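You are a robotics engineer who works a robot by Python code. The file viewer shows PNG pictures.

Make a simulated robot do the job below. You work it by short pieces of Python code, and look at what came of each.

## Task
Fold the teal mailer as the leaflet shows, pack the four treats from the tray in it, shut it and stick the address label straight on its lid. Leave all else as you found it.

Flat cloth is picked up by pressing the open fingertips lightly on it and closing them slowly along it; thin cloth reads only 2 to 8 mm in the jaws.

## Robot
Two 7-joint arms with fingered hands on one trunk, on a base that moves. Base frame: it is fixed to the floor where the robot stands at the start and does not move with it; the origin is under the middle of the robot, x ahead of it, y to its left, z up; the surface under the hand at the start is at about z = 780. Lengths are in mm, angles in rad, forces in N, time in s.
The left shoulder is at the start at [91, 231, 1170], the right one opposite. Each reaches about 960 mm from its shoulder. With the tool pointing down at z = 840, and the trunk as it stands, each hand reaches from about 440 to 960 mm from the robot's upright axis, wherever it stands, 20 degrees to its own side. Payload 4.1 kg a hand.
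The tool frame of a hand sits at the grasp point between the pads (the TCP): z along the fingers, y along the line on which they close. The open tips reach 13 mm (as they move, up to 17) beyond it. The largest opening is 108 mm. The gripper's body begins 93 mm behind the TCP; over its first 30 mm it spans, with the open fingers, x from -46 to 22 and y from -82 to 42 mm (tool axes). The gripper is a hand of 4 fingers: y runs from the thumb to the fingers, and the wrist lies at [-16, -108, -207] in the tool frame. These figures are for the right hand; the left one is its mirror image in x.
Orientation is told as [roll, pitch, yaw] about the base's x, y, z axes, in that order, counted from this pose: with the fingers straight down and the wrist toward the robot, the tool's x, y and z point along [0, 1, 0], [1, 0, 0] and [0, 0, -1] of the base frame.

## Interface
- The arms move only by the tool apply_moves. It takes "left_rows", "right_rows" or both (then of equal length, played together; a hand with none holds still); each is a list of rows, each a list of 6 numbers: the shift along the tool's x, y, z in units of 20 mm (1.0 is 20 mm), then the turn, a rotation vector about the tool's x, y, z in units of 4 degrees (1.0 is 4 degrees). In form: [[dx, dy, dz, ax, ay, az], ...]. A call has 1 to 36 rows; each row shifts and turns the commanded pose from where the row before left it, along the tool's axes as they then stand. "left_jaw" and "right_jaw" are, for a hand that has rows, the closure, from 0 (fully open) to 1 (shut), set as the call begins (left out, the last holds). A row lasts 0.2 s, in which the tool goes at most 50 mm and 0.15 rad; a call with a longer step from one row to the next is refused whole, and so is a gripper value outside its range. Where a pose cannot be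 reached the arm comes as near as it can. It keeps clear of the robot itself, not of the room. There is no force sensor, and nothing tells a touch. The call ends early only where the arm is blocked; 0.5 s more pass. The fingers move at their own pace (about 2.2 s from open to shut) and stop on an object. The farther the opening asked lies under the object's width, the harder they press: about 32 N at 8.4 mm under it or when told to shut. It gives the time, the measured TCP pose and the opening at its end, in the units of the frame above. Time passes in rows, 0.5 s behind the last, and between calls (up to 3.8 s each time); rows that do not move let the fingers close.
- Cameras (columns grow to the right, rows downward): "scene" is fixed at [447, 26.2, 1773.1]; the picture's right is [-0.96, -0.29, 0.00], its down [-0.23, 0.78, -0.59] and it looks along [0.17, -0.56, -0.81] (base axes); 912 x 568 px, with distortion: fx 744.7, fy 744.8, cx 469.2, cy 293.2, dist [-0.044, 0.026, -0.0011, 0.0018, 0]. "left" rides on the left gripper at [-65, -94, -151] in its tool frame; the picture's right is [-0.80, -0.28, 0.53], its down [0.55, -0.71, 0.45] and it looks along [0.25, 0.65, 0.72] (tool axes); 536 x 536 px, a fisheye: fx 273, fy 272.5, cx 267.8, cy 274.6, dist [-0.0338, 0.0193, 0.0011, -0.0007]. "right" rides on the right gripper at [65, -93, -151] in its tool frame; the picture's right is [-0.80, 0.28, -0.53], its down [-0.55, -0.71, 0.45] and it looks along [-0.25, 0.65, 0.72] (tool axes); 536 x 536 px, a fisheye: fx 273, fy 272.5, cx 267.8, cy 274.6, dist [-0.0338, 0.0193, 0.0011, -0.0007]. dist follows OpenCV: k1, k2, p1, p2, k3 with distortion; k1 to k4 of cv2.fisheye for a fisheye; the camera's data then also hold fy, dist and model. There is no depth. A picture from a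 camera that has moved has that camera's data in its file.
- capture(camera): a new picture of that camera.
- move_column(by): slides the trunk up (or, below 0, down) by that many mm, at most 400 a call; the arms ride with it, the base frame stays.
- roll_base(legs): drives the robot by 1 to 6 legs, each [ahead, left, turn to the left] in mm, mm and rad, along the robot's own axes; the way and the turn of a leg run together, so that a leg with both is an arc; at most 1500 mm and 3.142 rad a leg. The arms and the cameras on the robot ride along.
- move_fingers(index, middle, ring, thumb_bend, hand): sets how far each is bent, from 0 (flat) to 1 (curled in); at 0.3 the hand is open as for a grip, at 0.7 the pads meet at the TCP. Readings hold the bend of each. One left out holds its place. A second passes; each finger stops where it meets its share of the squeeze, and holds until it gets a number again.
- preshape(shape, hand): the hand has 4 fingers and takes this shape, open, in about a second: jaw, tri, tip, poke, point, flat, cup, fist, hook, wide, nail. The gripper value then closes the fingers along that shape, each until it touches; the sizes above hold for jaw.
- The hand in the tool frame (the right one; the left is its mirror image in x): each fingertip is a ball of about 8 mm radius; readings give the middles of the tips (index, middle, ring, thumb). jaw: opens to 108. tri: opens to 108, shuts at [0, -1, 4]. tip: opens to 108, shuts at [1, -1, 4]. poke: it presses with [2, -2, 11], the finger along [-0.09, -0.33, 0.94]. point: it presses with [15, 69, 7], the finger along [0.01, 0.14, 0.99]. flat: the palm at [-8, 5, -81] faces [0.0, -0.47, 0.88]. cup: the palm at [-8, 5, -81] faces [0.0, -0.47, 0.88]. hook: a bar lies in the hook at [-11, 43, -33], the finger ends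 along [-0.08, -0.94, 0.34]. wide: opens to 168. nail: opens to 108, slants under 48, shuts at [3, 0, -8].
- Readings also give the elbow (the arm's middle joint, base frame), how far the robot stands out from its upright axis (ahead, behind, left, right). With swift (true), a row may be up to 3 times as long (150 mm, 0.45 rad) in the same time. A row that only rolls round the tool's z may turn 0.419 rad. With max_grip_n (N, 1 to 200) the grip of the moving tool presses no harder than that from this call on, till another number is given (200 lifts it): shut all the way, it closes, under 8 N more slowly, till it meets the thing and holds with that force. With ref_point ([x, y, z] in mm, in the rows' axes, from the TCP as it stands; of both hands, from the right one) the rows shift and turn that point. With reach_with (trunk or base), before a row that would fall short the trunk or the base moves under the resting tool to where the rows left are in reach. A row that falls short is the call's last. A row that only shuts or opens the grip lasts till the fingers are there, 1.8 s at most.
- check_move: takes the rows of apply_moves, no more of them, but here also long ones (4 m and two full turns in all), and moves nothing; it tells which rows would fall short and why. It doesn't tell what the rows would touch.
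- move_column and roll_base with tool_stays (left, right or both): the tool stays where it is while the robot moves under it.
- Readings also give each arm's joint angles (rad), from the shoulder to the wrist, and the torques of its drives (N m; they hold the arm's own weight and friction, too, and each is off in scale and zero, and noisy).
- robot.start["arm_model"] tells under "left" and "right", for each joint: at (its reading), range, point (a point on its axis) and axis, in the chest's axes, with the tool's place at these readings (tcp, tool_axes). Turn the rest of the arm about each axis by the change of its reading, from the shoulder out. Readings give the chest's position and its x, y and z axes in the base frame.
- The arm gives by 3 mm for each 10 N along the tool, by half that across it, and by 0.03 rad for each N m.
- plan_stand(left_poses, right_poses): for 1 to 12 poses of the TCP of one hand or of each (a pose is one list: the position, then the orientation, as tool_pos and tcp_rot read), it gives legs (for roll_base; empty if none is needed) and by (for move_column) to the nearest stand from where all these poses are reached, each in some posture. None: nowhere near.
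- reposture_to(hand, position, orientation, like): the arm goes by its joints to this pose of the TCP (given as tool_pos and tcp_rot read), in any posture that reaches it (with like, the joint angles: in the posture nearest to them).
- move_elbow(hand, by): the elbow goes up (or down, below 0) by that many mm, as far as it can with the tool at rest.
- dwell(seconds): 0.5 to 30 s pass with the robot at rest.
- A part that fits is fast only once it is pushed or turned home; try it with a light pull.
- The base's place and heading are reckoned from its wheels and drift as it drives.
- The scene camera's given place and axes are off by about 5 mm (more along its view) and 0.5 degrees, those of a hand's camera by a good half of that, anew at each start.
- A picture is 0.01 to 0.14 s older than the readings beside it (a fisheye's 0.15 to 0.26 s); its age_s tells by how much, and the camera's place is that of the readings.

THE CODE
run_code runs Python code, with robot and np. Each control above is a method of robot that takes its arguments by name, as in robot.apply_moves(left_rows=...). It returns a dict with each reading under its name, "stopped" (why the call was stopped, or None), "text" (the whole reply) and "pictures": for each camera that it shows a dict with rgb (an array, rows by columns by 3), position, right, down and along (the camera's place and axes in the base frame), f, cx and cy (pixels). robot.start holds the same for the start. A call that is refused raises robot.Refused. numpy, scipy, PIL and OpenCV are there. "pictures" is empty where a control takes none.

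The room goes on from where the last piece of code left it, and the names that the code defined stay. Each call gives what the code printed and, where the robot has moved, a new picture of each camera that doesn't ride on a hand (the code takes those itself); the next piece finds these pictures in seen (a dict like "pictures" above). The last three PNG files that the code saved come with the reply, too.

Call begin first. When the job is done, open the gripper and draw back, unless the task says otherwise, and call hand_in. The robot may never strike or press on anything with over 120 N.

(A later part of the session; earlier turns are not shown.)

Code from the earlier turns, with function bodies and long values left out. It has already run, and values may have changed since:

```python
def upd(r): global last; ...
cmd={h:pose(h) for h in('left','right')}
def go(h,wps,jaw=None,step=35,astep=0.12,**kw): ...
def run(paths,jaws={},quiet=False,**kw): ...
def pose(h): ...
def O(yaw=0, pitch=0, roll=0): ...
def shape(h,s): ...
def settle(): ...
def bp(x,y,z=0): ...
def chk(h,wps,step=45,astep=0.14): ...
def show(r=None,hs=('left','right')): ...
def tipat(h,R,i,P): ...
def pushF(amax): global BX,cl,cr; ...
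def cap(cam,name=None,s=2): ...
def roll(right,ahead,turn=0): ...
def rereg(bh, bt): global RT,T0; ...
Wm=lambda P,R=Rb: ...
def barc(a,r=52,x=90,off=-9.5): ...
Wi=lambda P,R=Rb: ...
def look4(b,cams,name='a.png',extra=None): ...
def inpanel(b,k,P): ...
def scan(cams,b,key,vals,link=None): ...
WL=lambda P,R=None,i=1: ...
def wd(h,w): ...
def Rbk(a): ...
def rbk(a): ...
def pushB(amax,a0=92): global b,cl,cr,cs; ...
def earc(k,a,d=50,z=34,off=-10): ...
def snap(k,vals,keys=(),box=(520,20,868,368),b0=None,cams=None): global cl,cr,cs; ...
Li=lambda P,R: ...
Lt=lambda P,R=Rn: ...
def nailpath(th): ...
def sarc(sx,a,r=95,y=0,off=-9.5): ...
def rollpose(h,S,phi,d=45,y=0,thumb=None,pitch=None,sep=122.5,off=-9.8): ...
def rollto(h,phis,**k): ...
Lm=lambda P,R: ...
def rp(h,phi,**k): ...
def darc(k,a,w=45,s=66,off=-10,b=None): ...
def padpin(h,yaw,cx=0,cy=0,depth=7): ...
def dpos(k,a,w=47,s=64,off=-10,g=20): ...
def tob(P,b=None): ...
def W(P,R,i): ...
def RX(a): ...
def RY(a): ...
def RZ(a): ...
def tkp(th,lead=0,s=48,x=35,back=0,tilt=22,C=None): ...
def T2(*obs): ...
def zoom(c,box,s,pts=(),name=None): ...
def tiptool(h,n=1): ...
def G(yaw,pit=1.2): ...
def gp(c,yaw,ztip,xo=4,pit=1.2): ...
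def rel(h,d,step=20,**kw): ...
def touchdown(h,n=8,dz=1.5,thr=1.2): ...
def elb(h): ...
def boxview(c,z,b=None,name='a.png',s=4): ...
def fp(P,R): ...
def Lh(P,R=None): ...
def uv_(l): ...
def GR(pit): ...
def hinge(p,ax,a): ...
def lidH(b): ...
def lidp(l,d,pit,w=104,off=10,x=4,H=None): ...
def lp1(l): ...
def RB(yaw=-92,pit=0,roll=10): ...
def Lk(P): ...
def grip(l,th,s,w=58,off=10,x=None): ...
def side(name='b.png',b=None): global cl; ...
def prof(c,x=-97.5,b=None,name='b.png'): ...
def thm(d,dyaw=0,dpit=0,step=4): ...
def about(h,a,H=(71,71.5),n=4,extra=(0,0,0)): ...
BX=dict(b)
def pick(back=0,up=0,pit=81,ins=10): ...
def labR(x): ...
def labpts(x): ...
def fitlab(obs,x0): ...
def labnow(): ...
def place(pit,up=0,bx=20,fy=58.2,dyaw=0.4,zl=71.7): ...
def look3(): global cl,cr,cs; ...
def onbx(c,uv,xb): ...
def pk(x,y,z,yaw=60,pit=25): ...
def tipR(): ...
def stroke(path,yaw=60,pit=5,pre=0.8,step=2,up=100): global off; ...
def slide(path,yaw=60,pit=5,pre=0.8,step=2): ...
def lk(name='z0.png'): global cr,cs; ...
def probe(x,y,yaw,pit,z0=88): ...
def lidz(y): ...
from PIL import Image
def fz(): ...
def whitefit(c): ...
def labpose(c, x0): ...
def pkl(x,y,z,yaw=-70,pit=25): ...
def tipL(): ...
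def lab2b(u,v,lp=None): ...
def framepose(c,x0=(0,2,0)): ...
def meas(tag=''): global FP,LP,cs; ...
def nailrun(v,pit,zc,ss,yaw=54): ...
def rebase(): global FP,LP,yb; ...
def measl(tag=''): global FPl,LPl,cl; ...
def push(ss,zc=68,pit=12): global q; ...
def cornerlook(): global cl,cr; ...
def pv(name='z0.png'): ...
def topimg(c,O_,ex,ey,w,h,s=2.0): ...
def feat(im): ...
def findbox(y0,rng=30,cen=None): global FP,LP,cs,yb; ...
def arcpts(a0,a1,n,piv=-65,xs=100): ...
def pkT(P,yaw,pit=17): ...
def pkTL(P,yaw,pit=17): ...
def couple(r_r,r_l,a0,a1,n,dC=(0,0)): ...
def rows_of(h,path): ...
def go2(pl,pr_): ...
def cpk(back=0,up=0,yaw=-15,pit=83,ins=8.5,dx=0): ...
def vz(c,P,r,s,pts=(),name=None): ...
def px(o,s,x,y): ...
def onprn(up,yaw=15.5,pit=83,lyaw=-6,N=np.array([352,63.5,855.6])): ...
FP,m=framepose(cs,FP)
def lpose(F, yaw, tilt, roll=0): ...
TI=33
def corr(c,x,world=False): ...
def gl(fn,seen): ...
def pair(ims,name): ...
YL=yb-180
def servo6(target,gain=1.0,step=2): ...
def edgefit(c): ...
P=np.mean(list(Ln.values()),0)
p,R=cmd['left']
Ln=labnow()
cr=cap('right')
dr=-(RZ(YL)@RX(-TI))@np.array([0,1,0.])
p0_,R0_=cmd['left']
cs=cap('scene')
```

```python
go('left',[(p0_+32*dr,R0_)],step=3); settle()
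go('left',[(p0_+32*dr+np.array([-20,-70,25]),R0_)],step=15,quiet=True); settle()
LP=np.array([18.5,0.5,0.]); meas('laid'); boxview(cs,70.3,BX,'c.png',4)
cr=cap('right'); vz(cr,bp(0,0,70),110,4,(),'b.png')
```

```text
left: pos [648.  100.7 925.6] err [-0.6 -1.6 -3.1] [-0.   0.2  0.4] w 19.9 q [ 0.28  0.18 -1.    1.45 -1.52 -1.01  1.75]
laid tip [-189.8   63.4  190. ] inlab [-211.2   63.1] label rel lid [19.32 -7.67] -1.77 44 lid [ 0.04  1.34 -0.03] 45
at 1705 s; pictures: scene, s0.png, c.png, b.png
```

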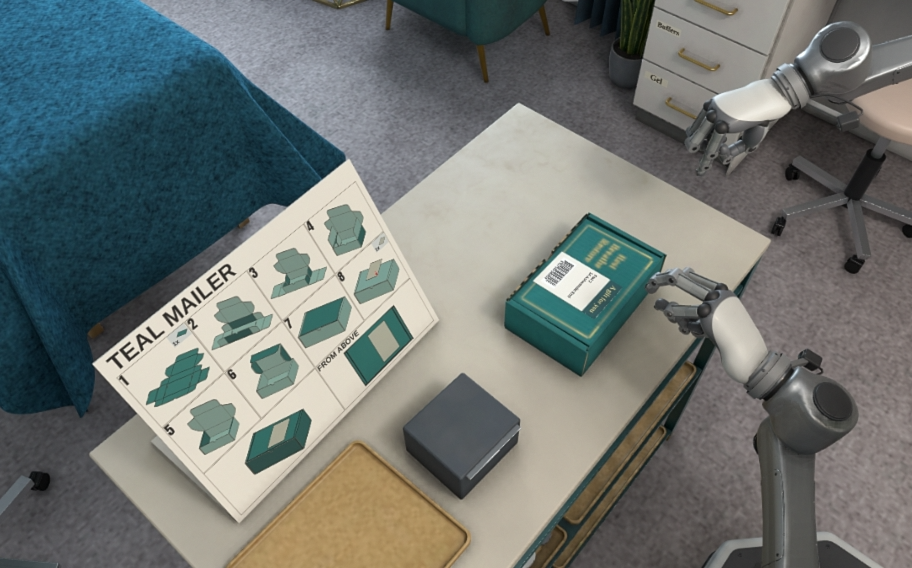

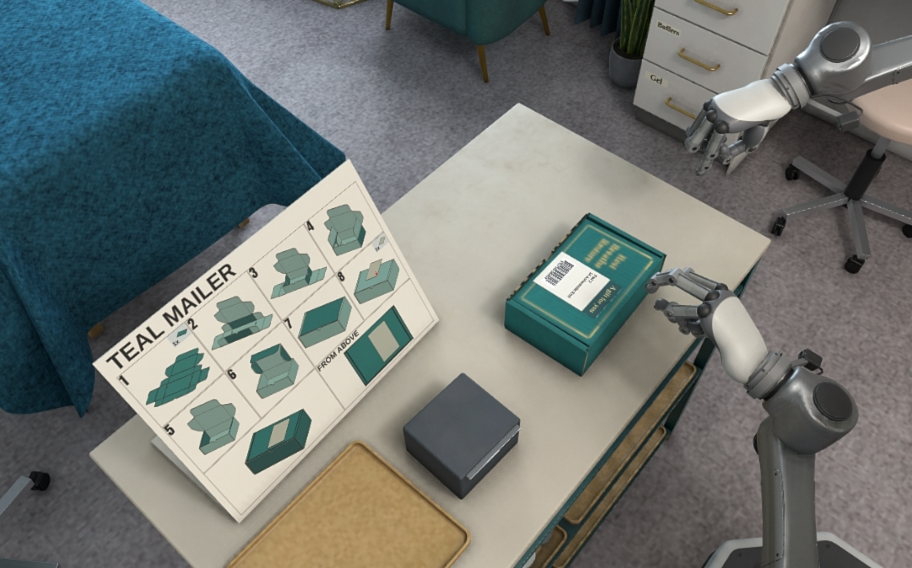

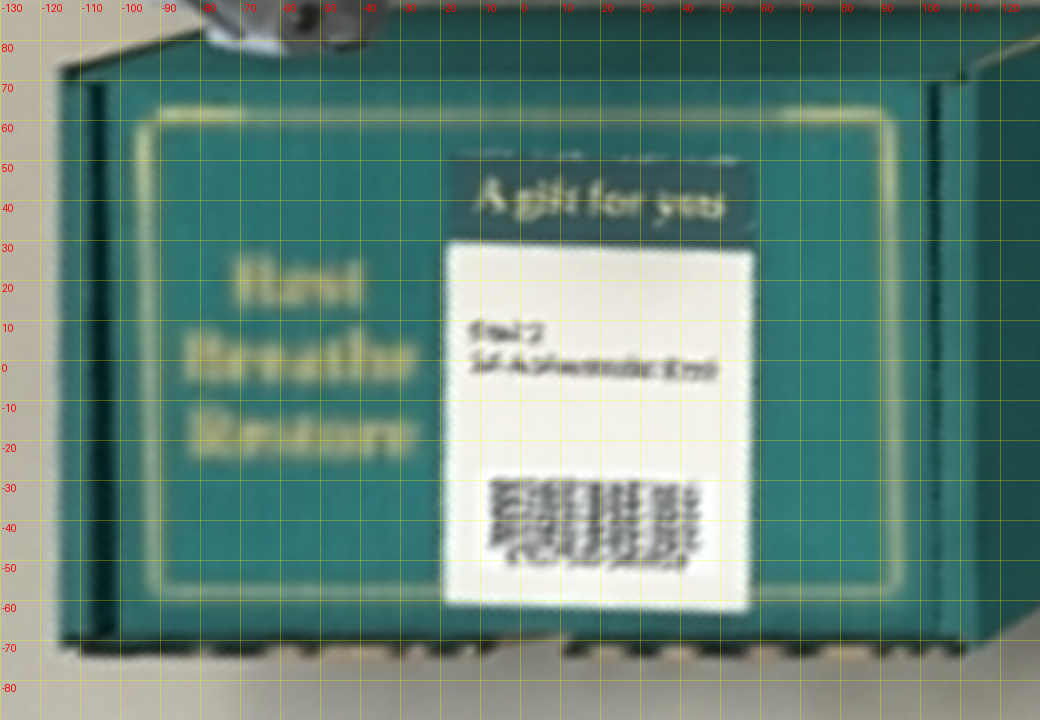

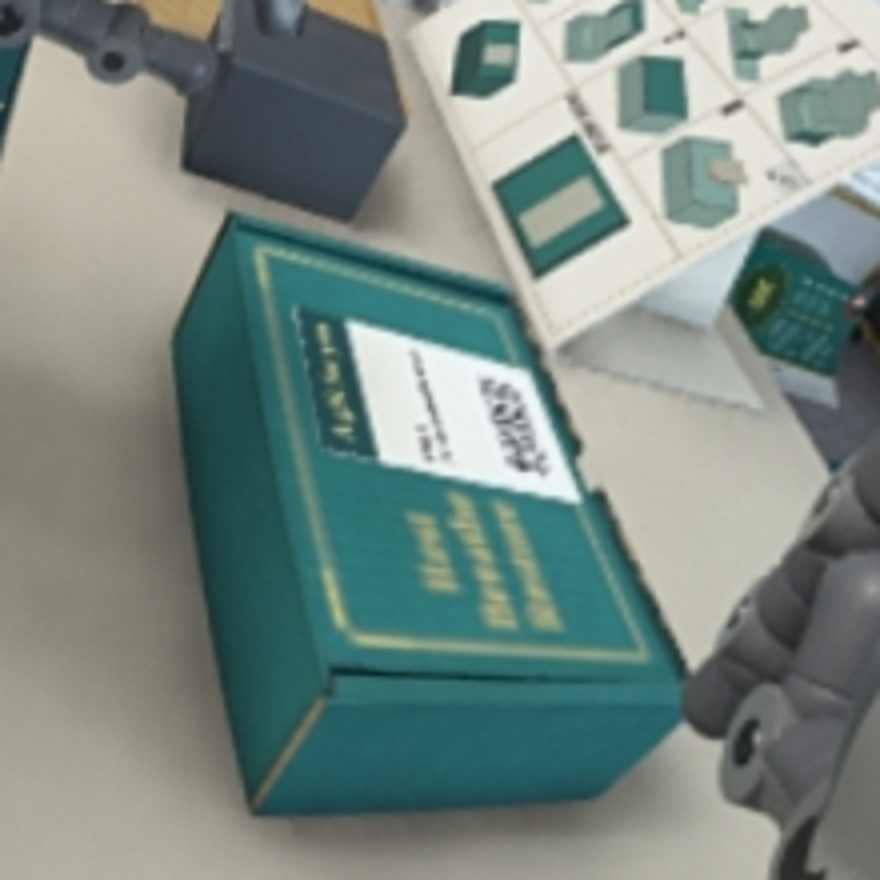

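```python
go('left',[(np.array([480,-10,990.]),O(-10,50))],step=25,astep=0.08,jaw=0.7,quiet=True)
def pb(x,y,z,yaw=50,pit=17): return pkT(bp(x,y,z),yaw,pit)
go('right',[pb(22,-4,150),pb(22,-4,100)],step=25,quiet=True); go('right',[pb(22,-4,87)],step=5); settle()
print(tiptool('right').round(1)); meas('hover')
```

```text
right: pos [643.6 165.5 866.8] err [-2.5 -3.2 -4.7] [ 0.  -0.6  0.1] w 0.1 q [ 1.17  0.75 -1.81  1.43 -0.69 -0.13  2.18]
[[  2.5   0.2   2.1]
 [ -9.8  -4.1 -51.1]
 [-26.5  -7.6 -59.2]
 [  5.6  -3.8 -44.2]]
hover tip [24.6 -0.9 82.3] inlab [4.3 5.6] label rel lid [20.22 -7.65] -1.67 36 lid [-0.1   1.26  0.04] 31
at 1711 s; pictures: scene, s0.png
```

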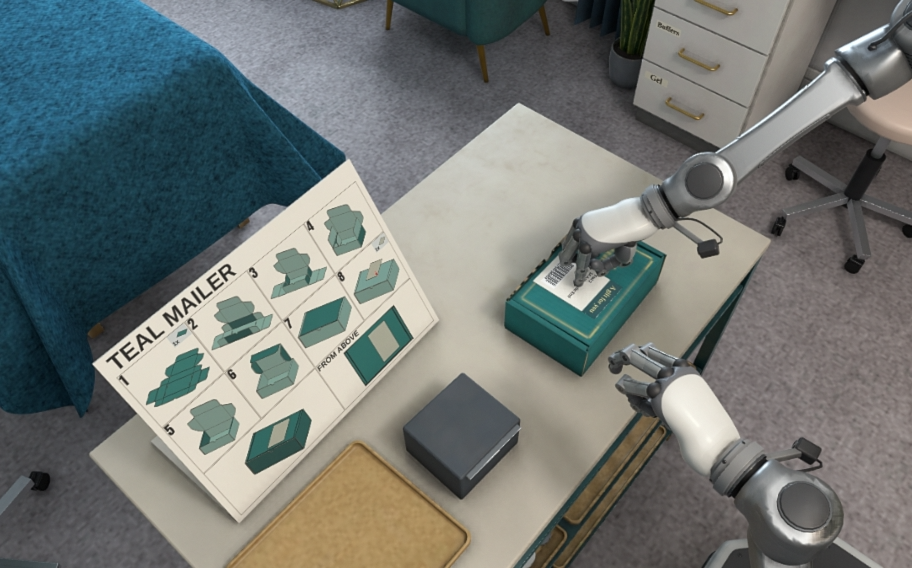

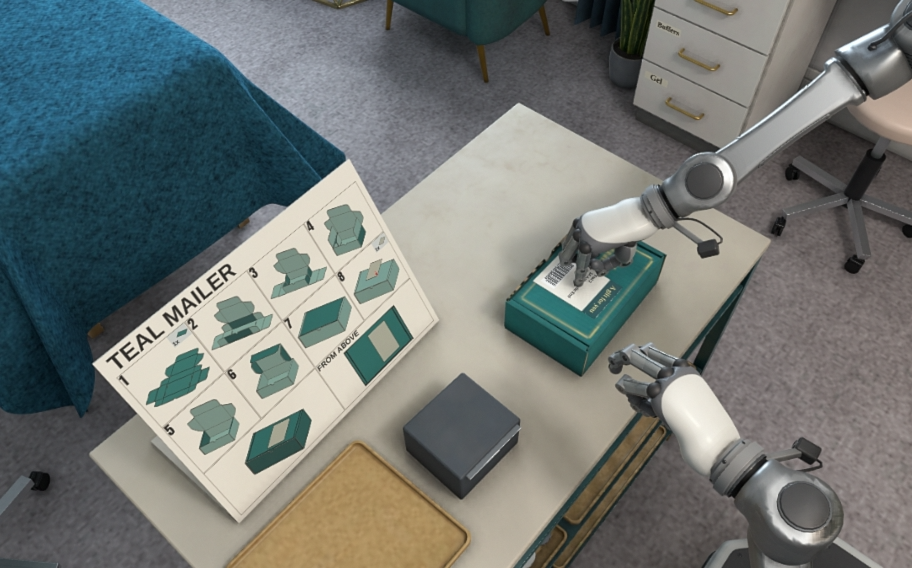

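```python
cur=np.array([22,-4,87.])
def stepto(x,y,z,tag=''):
    global cur
    cur=np.array([x,y,z],float); go('right',[pb(*cur)],step=1.5,quiet=True); settle(); return meas(f'{tag}{cur.round(1)}')
stepto(22,-4,84.8)
for i in range(5):
    r_=stepto(22,cur[1]+1.2,cur[2]-0.6)
    if r_[1]>-6.5: break
cr=cap('right'); vz(cr,bp(20,0,70),90,5,(),'b.png')
```

```text
[22.  -4.  84.8] tip [25.2 -1.1 80. ] inlab [4.7 5.4] label rel lid [20.48 -7.65] -1.78 36 lid [-0.1   1.27  0.03] 31
[22.  -2.8 84.2] tip [23.3 -0.3 79.7] inlab [2.7 6.1] label rel lid [20.48 -7.61] -1.84 36 lid [-0.11  1.26  0.03] 31
[22.  -1.6 83.6] tip [25.6  0.3 77.7] inlab [5.2 6.8] label rel lid [20.3  -7.63] -1.71 33 lid [-0.1   1.25  0.04] 31
[22.  -0.4 83. ] tip [25.4  1.8 78.6] inlab [4.8 8.3] label rel lid [20.38 -7.59] -1.75 34 lid [-0.09  1.25  0.03] 31
[22.   0.8 82.4] tip [24.5  3.6 79.4] inlab [ 3.8 10.1] label rel lid [20.44 -7.6 ] -1.89 35 lid [-0.09  1.25  0.03] 31
[22.   2.  81.8] tip [26.1  5.5 78.8] inlab [ 5.2 11.9] label rel lid [20.46 -7.52] -1.91 33 lid [-0.02  1.24  0.07] 31
at 1718 s; pictures: scene, s0.png, b.png
```

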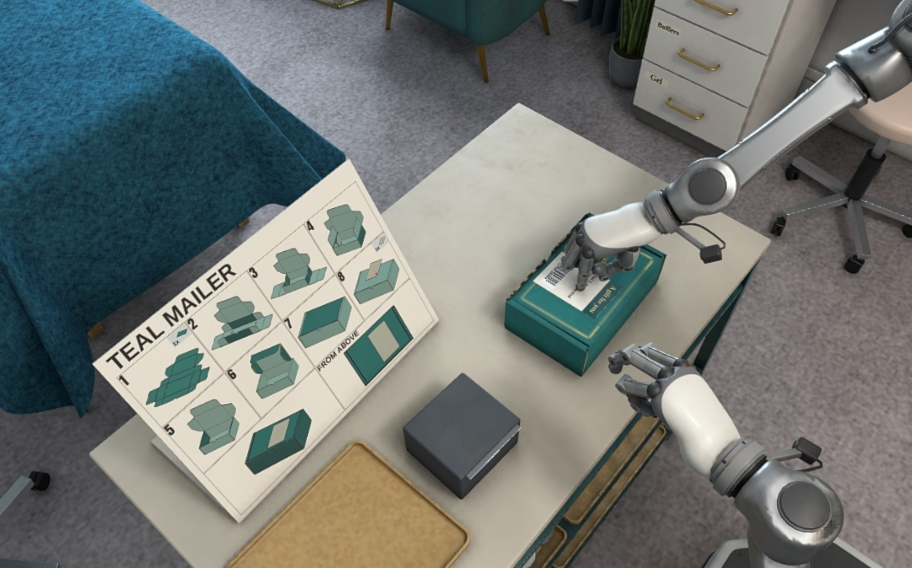

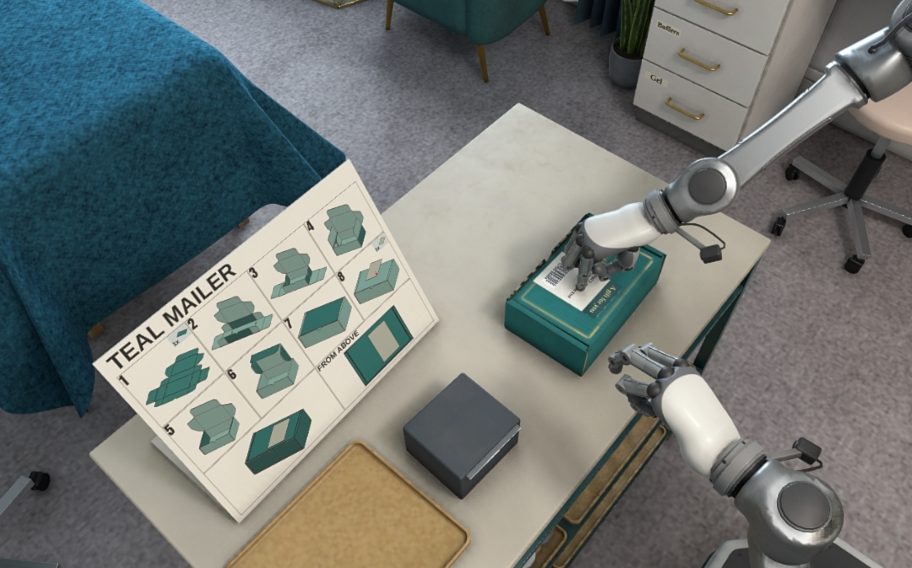

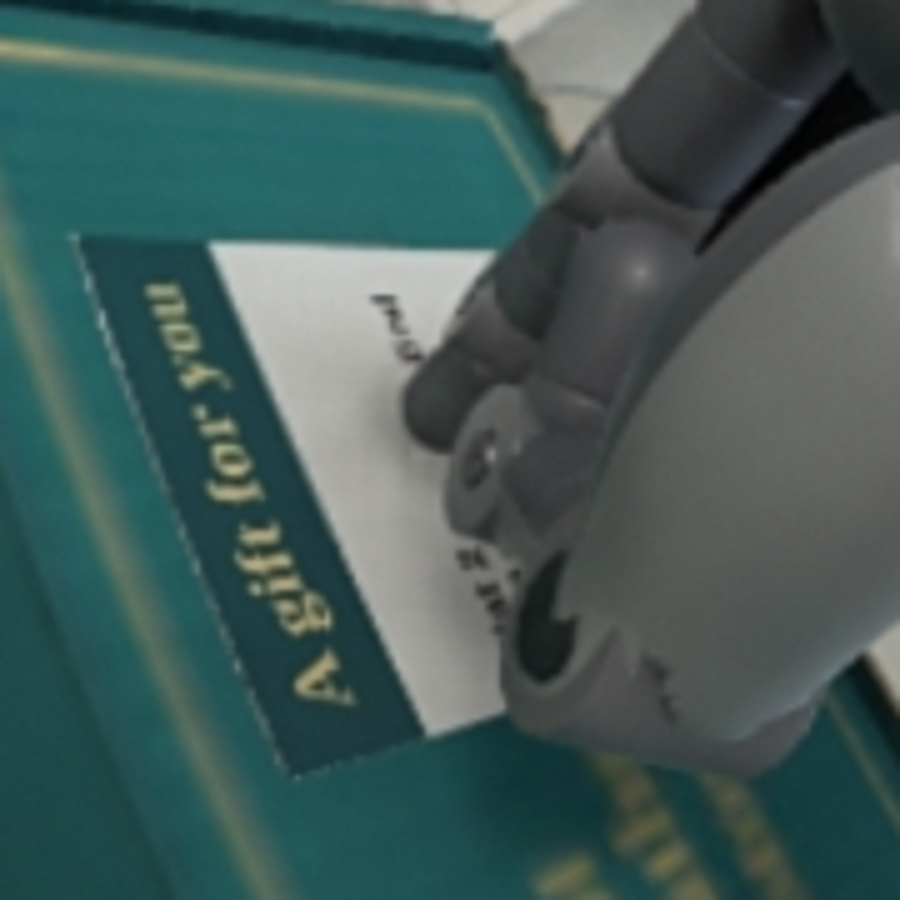

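```python
for i in range(5):
    r_=stepto(22,cur[1]+1.5,cur[2]-0.6)
    if r_[1]>-6.5 or FP[1]>2.5: break
show(hs=('right',))
```

```text
[22.   3.5 81.2] tip [23.5  6.  78.3] inlab [ 2.7 12.3] label rel lid [20.45 -7.51] -1.9 33 lid [-0.01  1.25  0.07] 31
[22.   5.  80.6] tip [23.7  7.4 77.2] inlab [ 2.9 13.7] label rel lid [20.46 -7.51] -1.91 32 lid [-0.05  1.26  0.07] 30
[22.   6.5 80. ] tip [23.9  8.3 78. ] inlab [ 2.9 14.6] label rel lid [20.55 -7.53] -2.0 33 lid [-0.03  1.27  0.09] 30
[22.   8.  79.4] tip [24.2  9.4 77.5] inlab [ 3.3 15.8] label rel lid [20.37 -7.52] -2.01 34 lid [-0.02  1.27  0.09] 30
[22.   9.5 78.8] tip [23.7 10.9 77.3] inlab [ 2.8 17.3] label rel lid [20.41 -7.52] -2.06 33 lid [-0.03  1.27  0.08] 30
right: pos [644.9 153.7 861.8] err [-1.7 -1.5 -1.5] [ 0.2 -0.4  0.2] w 0.1 q [ 1.17  0.76 -1.83  1.47 -0.68 -0.17  2.17]
at 1725 s; pictures: scene, s0.png
```

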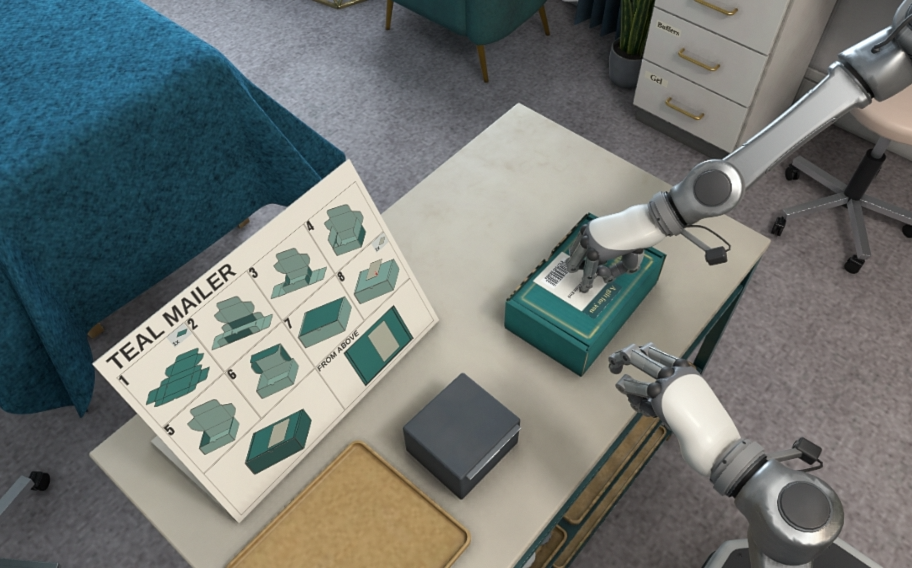

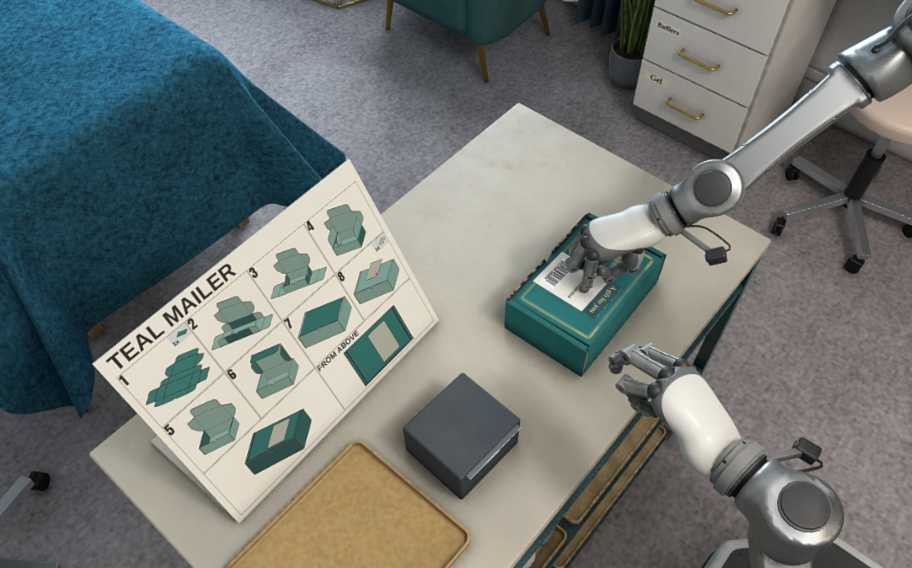

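```python
go('right',[pb(22,9.5,76.5)],step=1.5,quiet=True); settle(); go('right',[pb(22,9.5,96)],step=6,quiet=True)
LP=np.array([19.4,-6.3,-1.8])
for j,v in enumerate((47,16,-16,-47)):
    for u in ((-28,0,28) if j%2==0 else (28,0,-28)):
        x,y=lab2b(u,v)-np.array([2.2,2.0]); z0=0.03*y
        go('right',[pb(x,y,94+z0)],step=16,quiet=True)
        go('right',[pb(x,y,85+z0)],step=5,quiet=True); go('right',[pb(x,y,76.3+z0)],step=2.5,quiet=True); settle()
        t=tipR(); e=pose('right')[0]-cmd['right'][0]
        print((u,v),t.round(1),e.round(1))
        go('right',[pb(x,y,94+z0)],step=7,quiet=True)
go('right',[pb(0,0,140),pkT(np.array([830,110,975.]),55,20)],step=25,quiet=True); settle()
meas('pressed'); boxview(cs,70.3,BX,'c.png',4)
cr=cap('right'); vz(cr,bp(0,0,70),110,4,(),'b.png')
```

```text
(-28, 47) [-6.6 42.5 79. ] [-2.6 -3.   1.5]
(0, 47) [21.8 41.  78.4] [-3.1 -2.4  0.9]
(28, 47) [49.8 41.8 78.8] [-3.  -4.1  1.3]
(28, 16) [49.5  9.1 77.5] [-3.7 -2.5  1. ]
(0, 16) [20.8 10.9 77.9] [-2.9 -3.4  1.3]
(-28, 16) [-6.5  9.2 78.2] [-3.8 -0.8  1.6]
(-28, -16) [ -8.6 -21.9  76.7] [-2.6 -1.6  1.1]
(0, -16) [ 21.1 -23.7  76.5] [-4.4 -0.8  0.9]
(28, -16) [ 48.3 -23.2  76.9] [-3.6 -2.1  1.3]
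(28, -47) [ 47.3 -53.2  74.6] [-3.4 -3.1 -0. ]
(0, -47) [ 20.  -53.3  74.4] [-4.2 -2.1 -0.3]
(-28, -47) [ -6.4 -53.5  76.9] [-5.8 -1.1  2.2]
pressed tip [-157.4   60.9  189.8] inlab [-178.9   61.7] label rel lid [19.32 -7.62] -1.76 44 lid [ 0.19  1.33 -0.01] 45
at 1786 s; pictures: scene, s0.png, c.png, b.png
```

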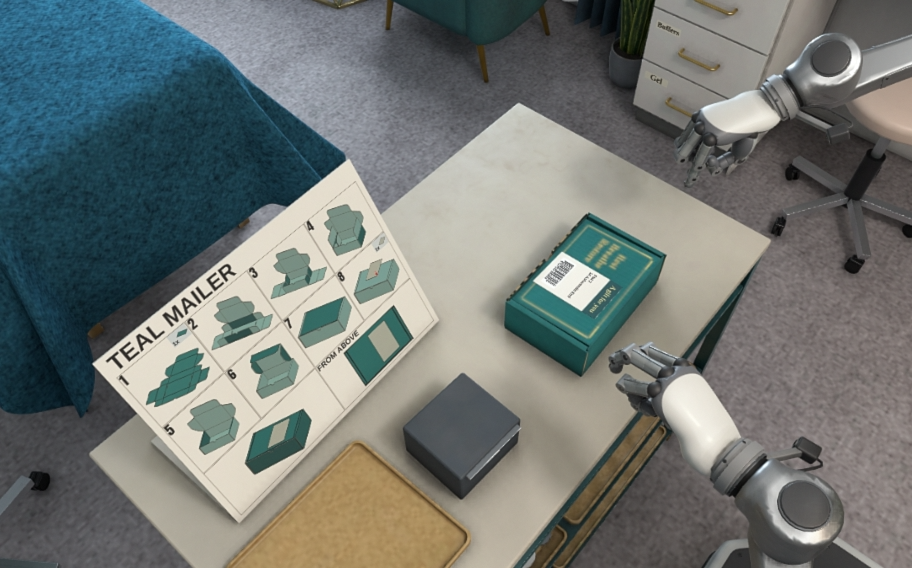

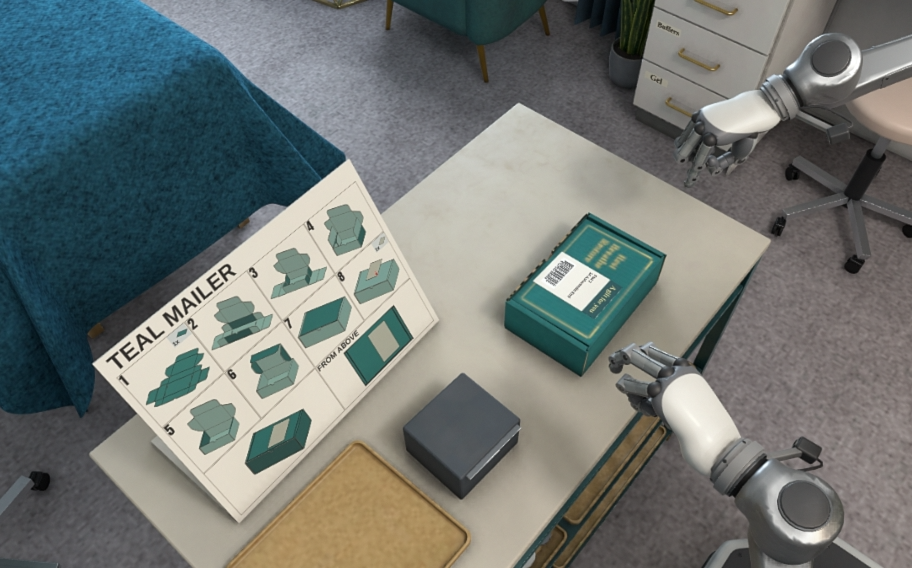

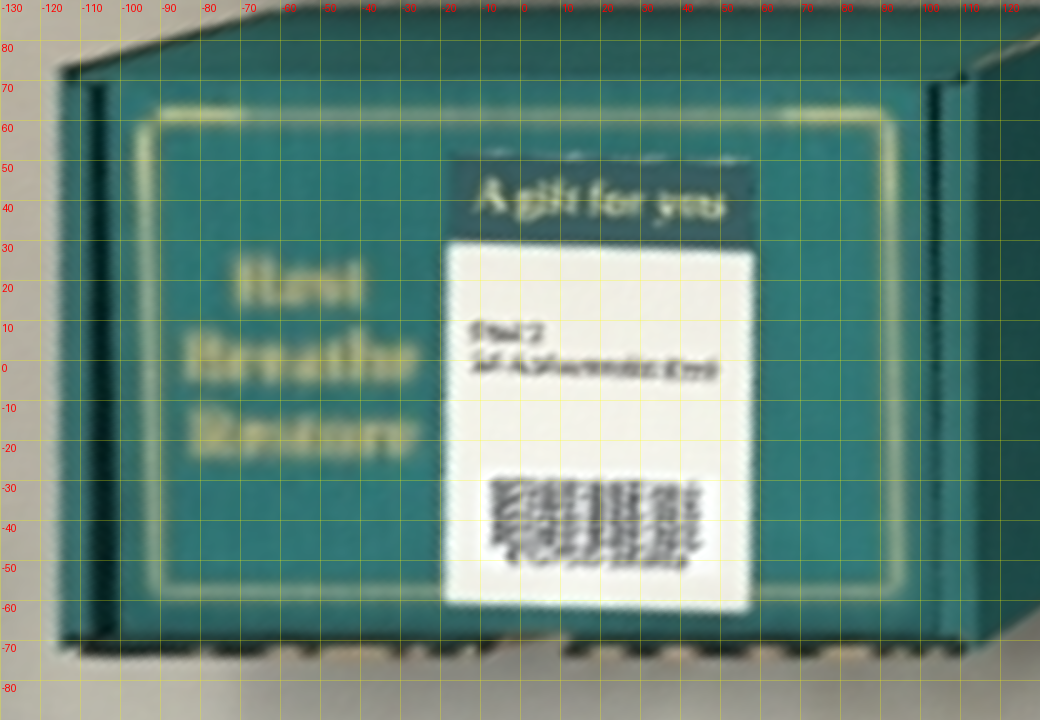

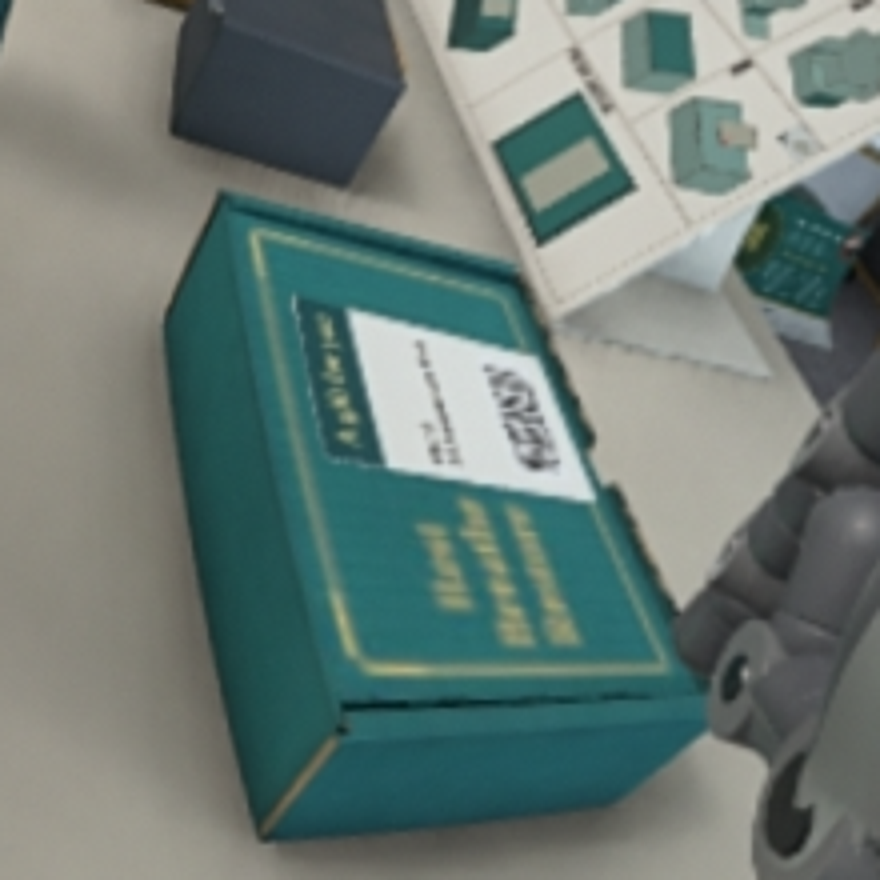

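```python
go('right',[pb(0,20,150),pb(5,24,100)],step=25,quiet=True)
for (u,v) in [(-14,32),(14,32),(14,0),(0,0),(-14,0),(-14,-32),(14,-32)]:
    x,y=lab2b(u,v)-np.array([3.0,2.0]); z0=0.03*y
    go('right',[pb(x,y,94+z0)],step=16,quiet=True)
    go('right',[pb(x,y,85+z0)],step=5,quiet=True); go('right',[pb(x,y,76.3+z0)],step=2.5,quiet=True); settle()
    print((u,v),tipR().round(1),(pose('right')[0]-cmd['right'][0]).round(1))
    go('right',[pb(x,y,94+z0)],step=7,quiet=True)
go('right',[pb(0,-30,160)],step=20,quiet=True)
w_=[pkT(np.array([740,290,960.]),80,5)]
r=chk('right',w_)
```

```text
(-14, 32) [ 8.4 24.7 79.1] [-4.9 -0.8  2. ]
(14, 32) [35.5 24.7 78.1] [-3.9 -1.6  1.1]
(14, 0) [35.4 -8.5 77.5] [-4.9 -0.5  1.4]
(0, 0) [21.2 -6.3 76.2] [-4.7 -2.2  0.1]
(-14, 0) [ 6.2 -7.9 77.5] [-3.7 -0.2  1.4]
(-14, -32) [  6.5 -37.9  77.2] [-4.9 -2.2  2.1]
(14, -32) [ 33.  -40.6  75.7] [-3.5 -0.2  0.6]
5 every row is in reach
right fingertips at the last pose, as now bent (base frame): [[560.0, -804.0, 955.0], [566.0, -818.0, 1008.0], [578.0, -830.0, 1016.0], [553.0, -809.0, 1001.0]]
at 1822 s; pictures: scene
```

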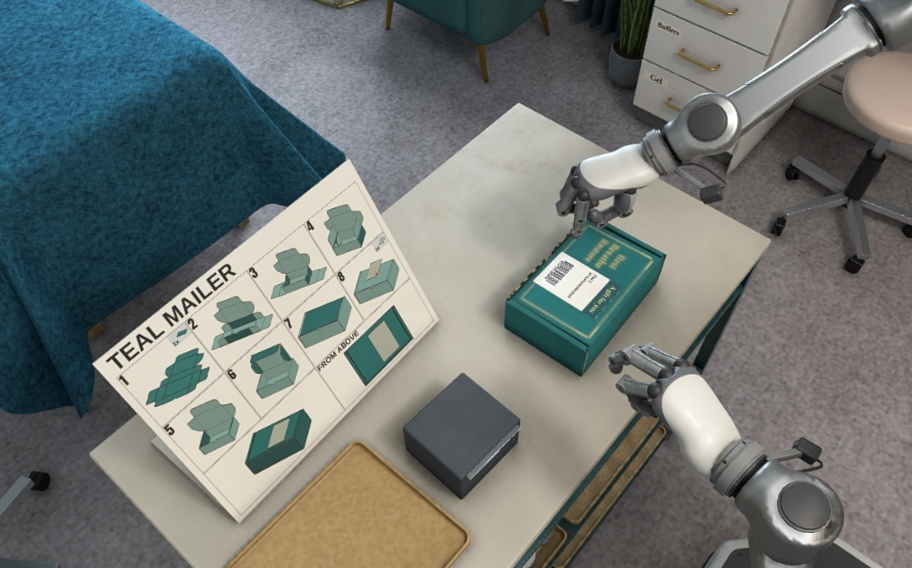

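```python
go('right',w_,step=25,astep=0.08); settle()
cr=cap('right'); print(cr['position'].round()); vz(cr,bp(0,-20,60),130,4,(),'b.png'); boxview(cr,69.5,BX,'a.png',4)
meas('final')
```

```text
right: pos [737.8 291.9 957.5] err [-3.  -1.  -5.2] [ 0.1 -0.1  0.3] w 0.1 q [ 1.29  0.51 -1.66  0.43 -0.44  1.1   1.53]
[ 832.  207. 1103.]
final tip [ -76.1 -122.4  172.7] inlab [ -92.  -118.9] label rel lid [19.33 -7.62] -1.76 44 lid [ 0.2   1.25 -0.02] 45
at 1825 s; pictures: scene, b.png, a.png, s0.png
```

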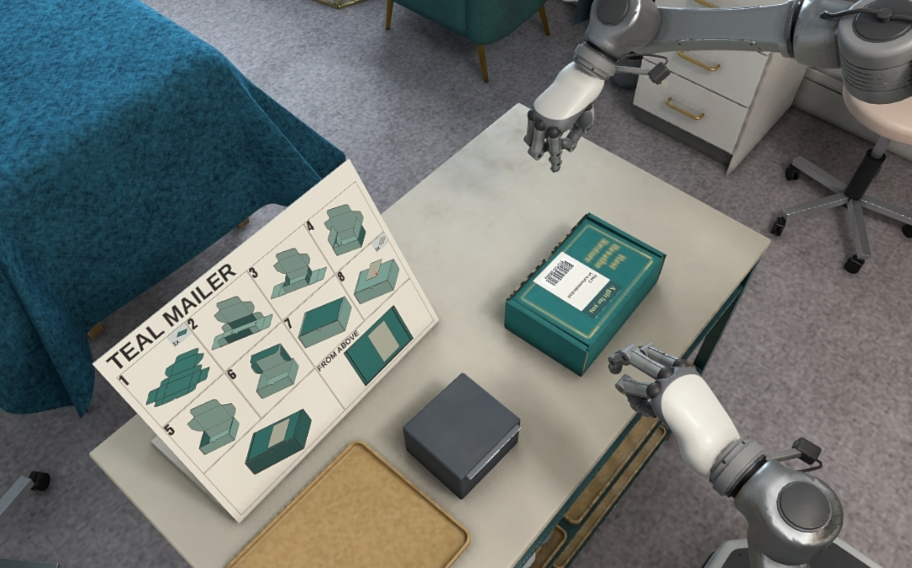

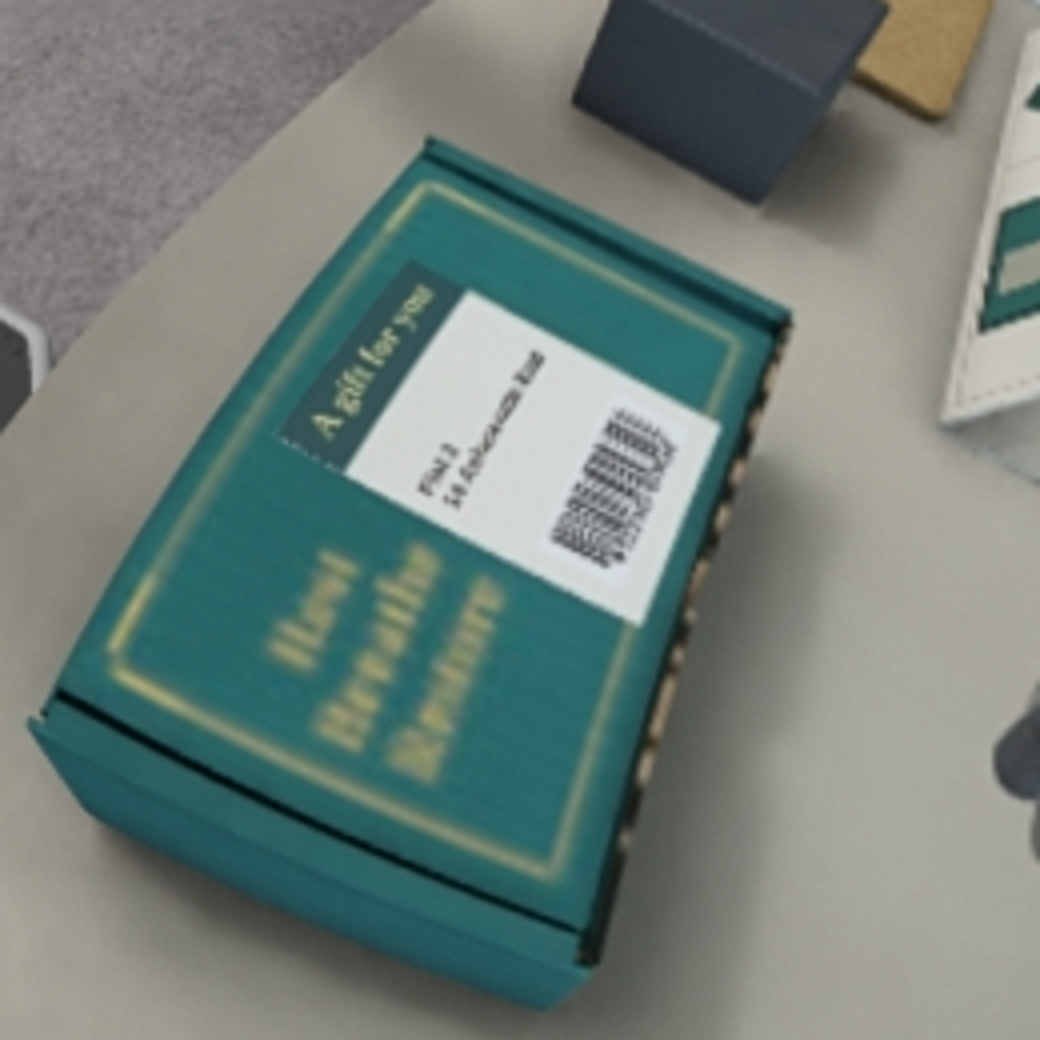

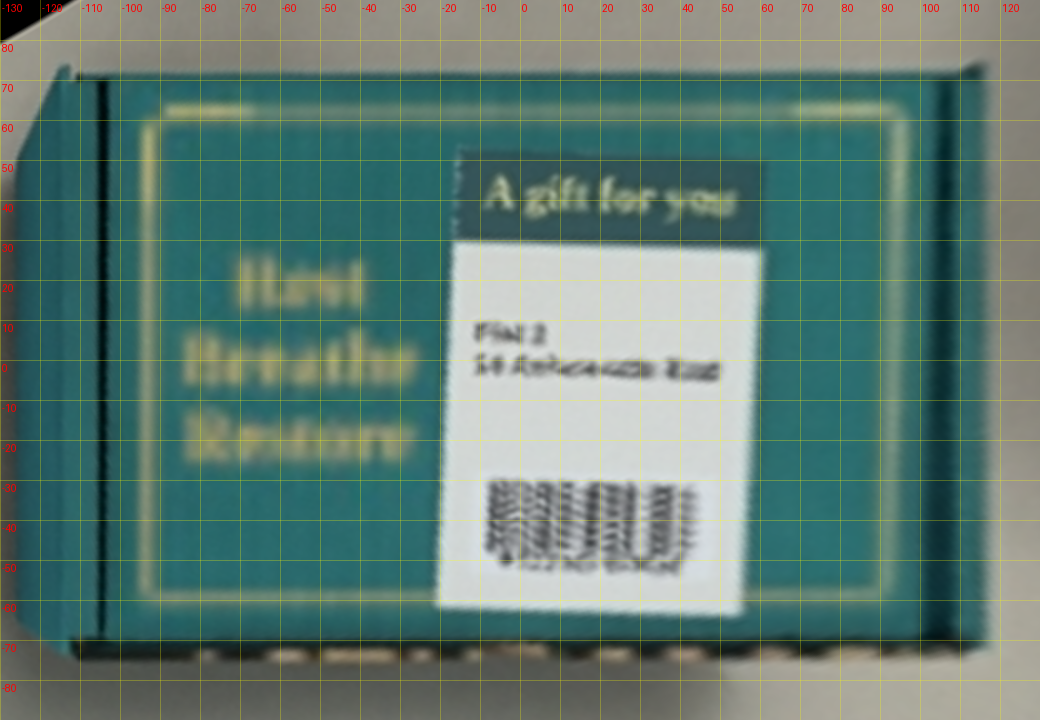

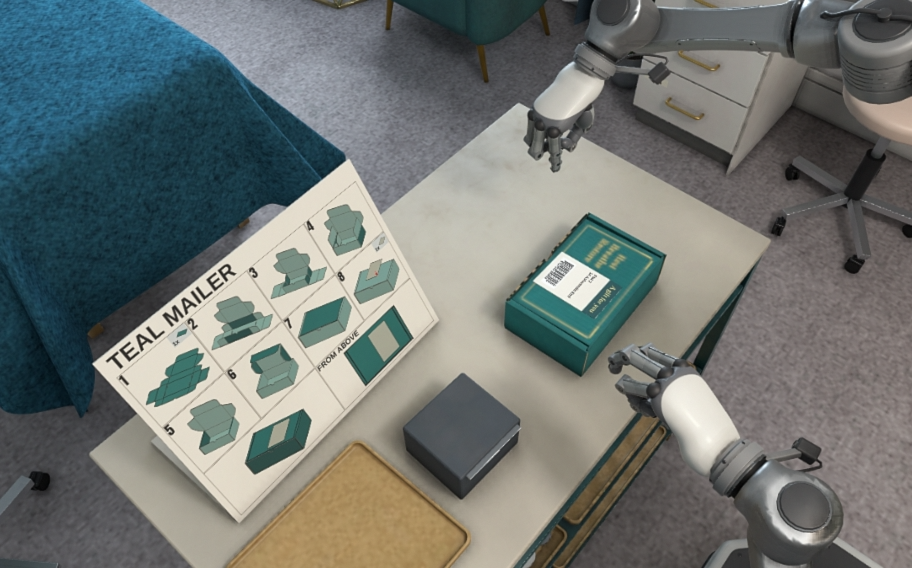

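```python
go('right',[pkT(np.array([830,110,1000.]),55,20),(np.array([900,-40,1030.]),O(25,35))],step=30,astep=0.09,quiet=True)
go('left',[(np.array([400,-60,1030.]),O(-10,45))],step=30,astep=0.09,quiet=True)
shape('right','jaw'); shape('left','jaw')
run({'left':[cmd['left']]*4,'right':[cmd['right']]*4},{'left':0.0,'right':0.0}); upd(robot.dwell(seconds=3))
meas('end')
s_=np.asarray(robot.start['pictures']['scene']['rgb']).astype(np.uint8); e_=np.asarray(cs['rgb']).astype(np.uint8)
Image.fromarray(np.vstack([s_,e_])).save('a.png')
Image.fromarray(((s_.astype(int)+e_)//2).astype(np.uint8)).resize((1368,852),Image.LANCZOS).save('b.png')
```

```text
left: pos [ 401.   -63.5 1028. ] err [ 1.  -3.5 -2. ] [0.2 0.2 0.3] w 105.6 q [-0.16  0.97 -0.8   2.47 -0.92 -0.9   1.46]
right: pos [ 893.2  -41.4 1025.5] err [-6.8 -1.4 -4.5] [-0.1 -0.7 -0.1] w 104.5 q [-0.04  1.57 -0.76  2.33 -0.98 -0.5   2.14]
end tip [-216.1  213.4  241.3] inlab [-242.4  212.4] label rel lid [19.32 -7.63] -1.77 44 lid [ 0.21  1.26 -0.02] 45
at 1836 s; pictures: scene, s0.png, a.png, b.png
```

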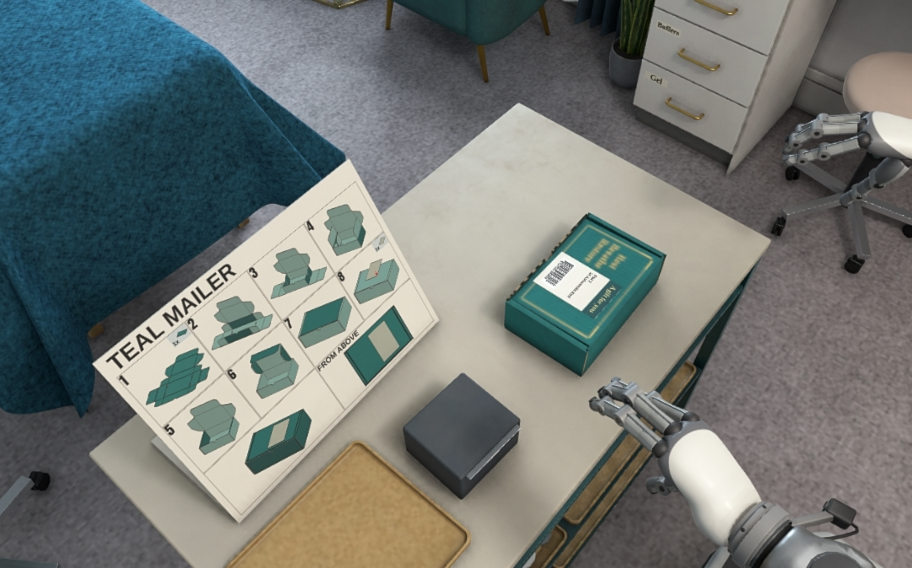

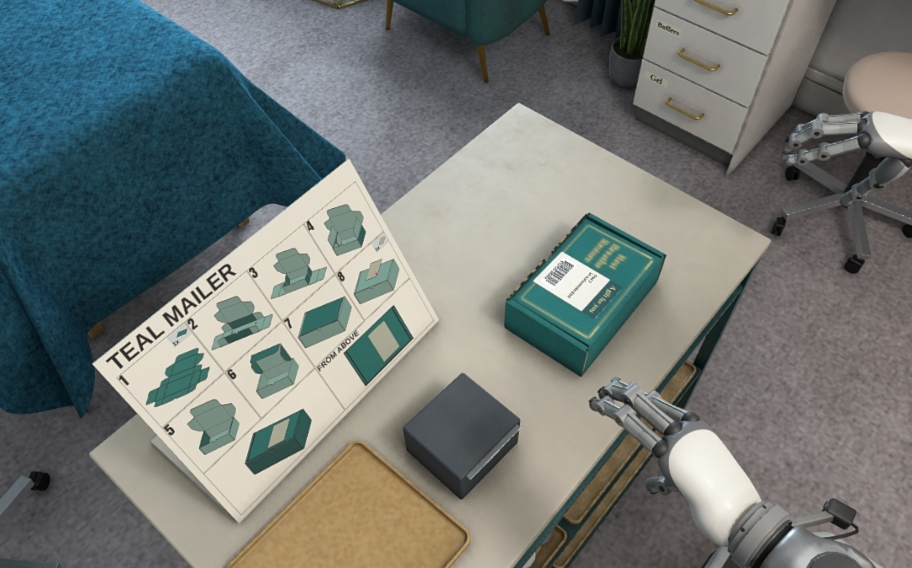

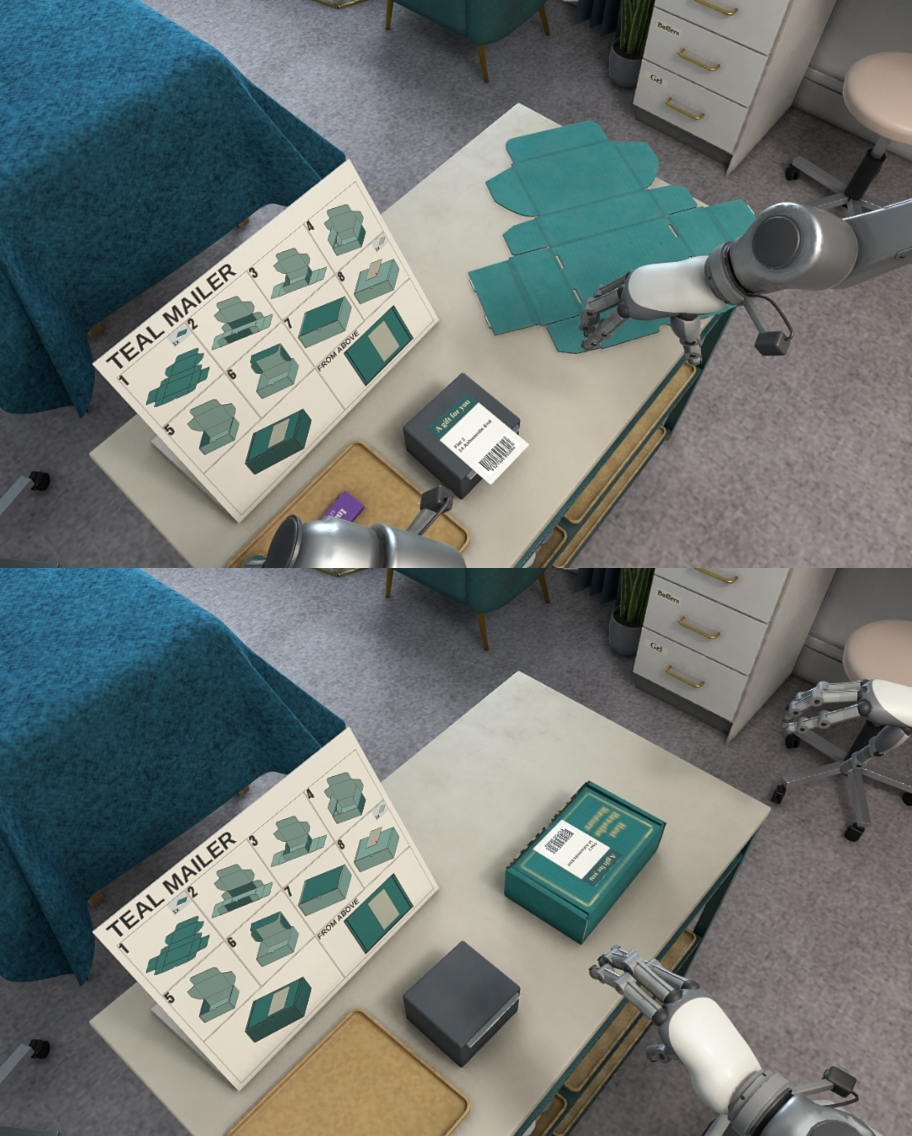

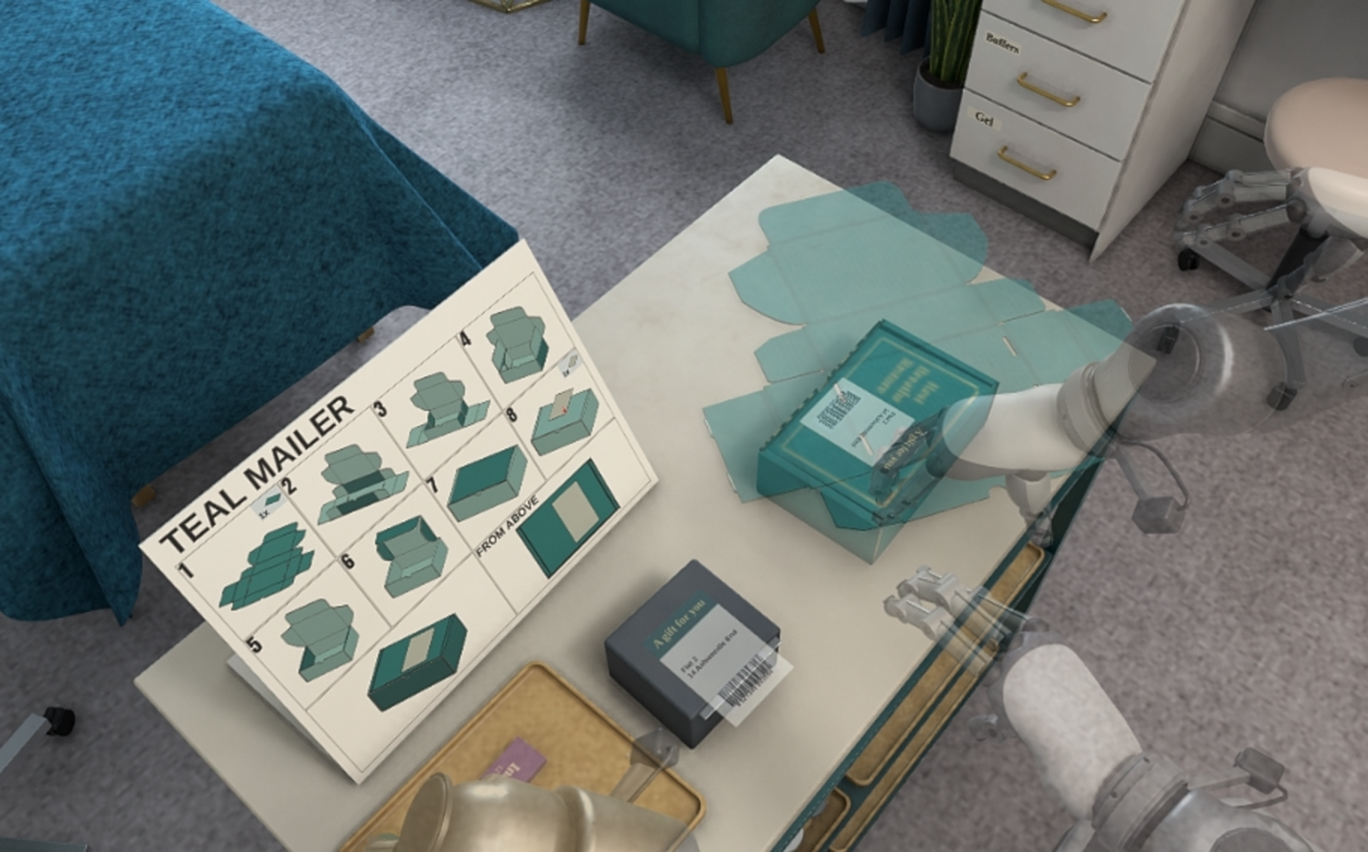

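Request:
hand_in()

```text
Handed in.
```

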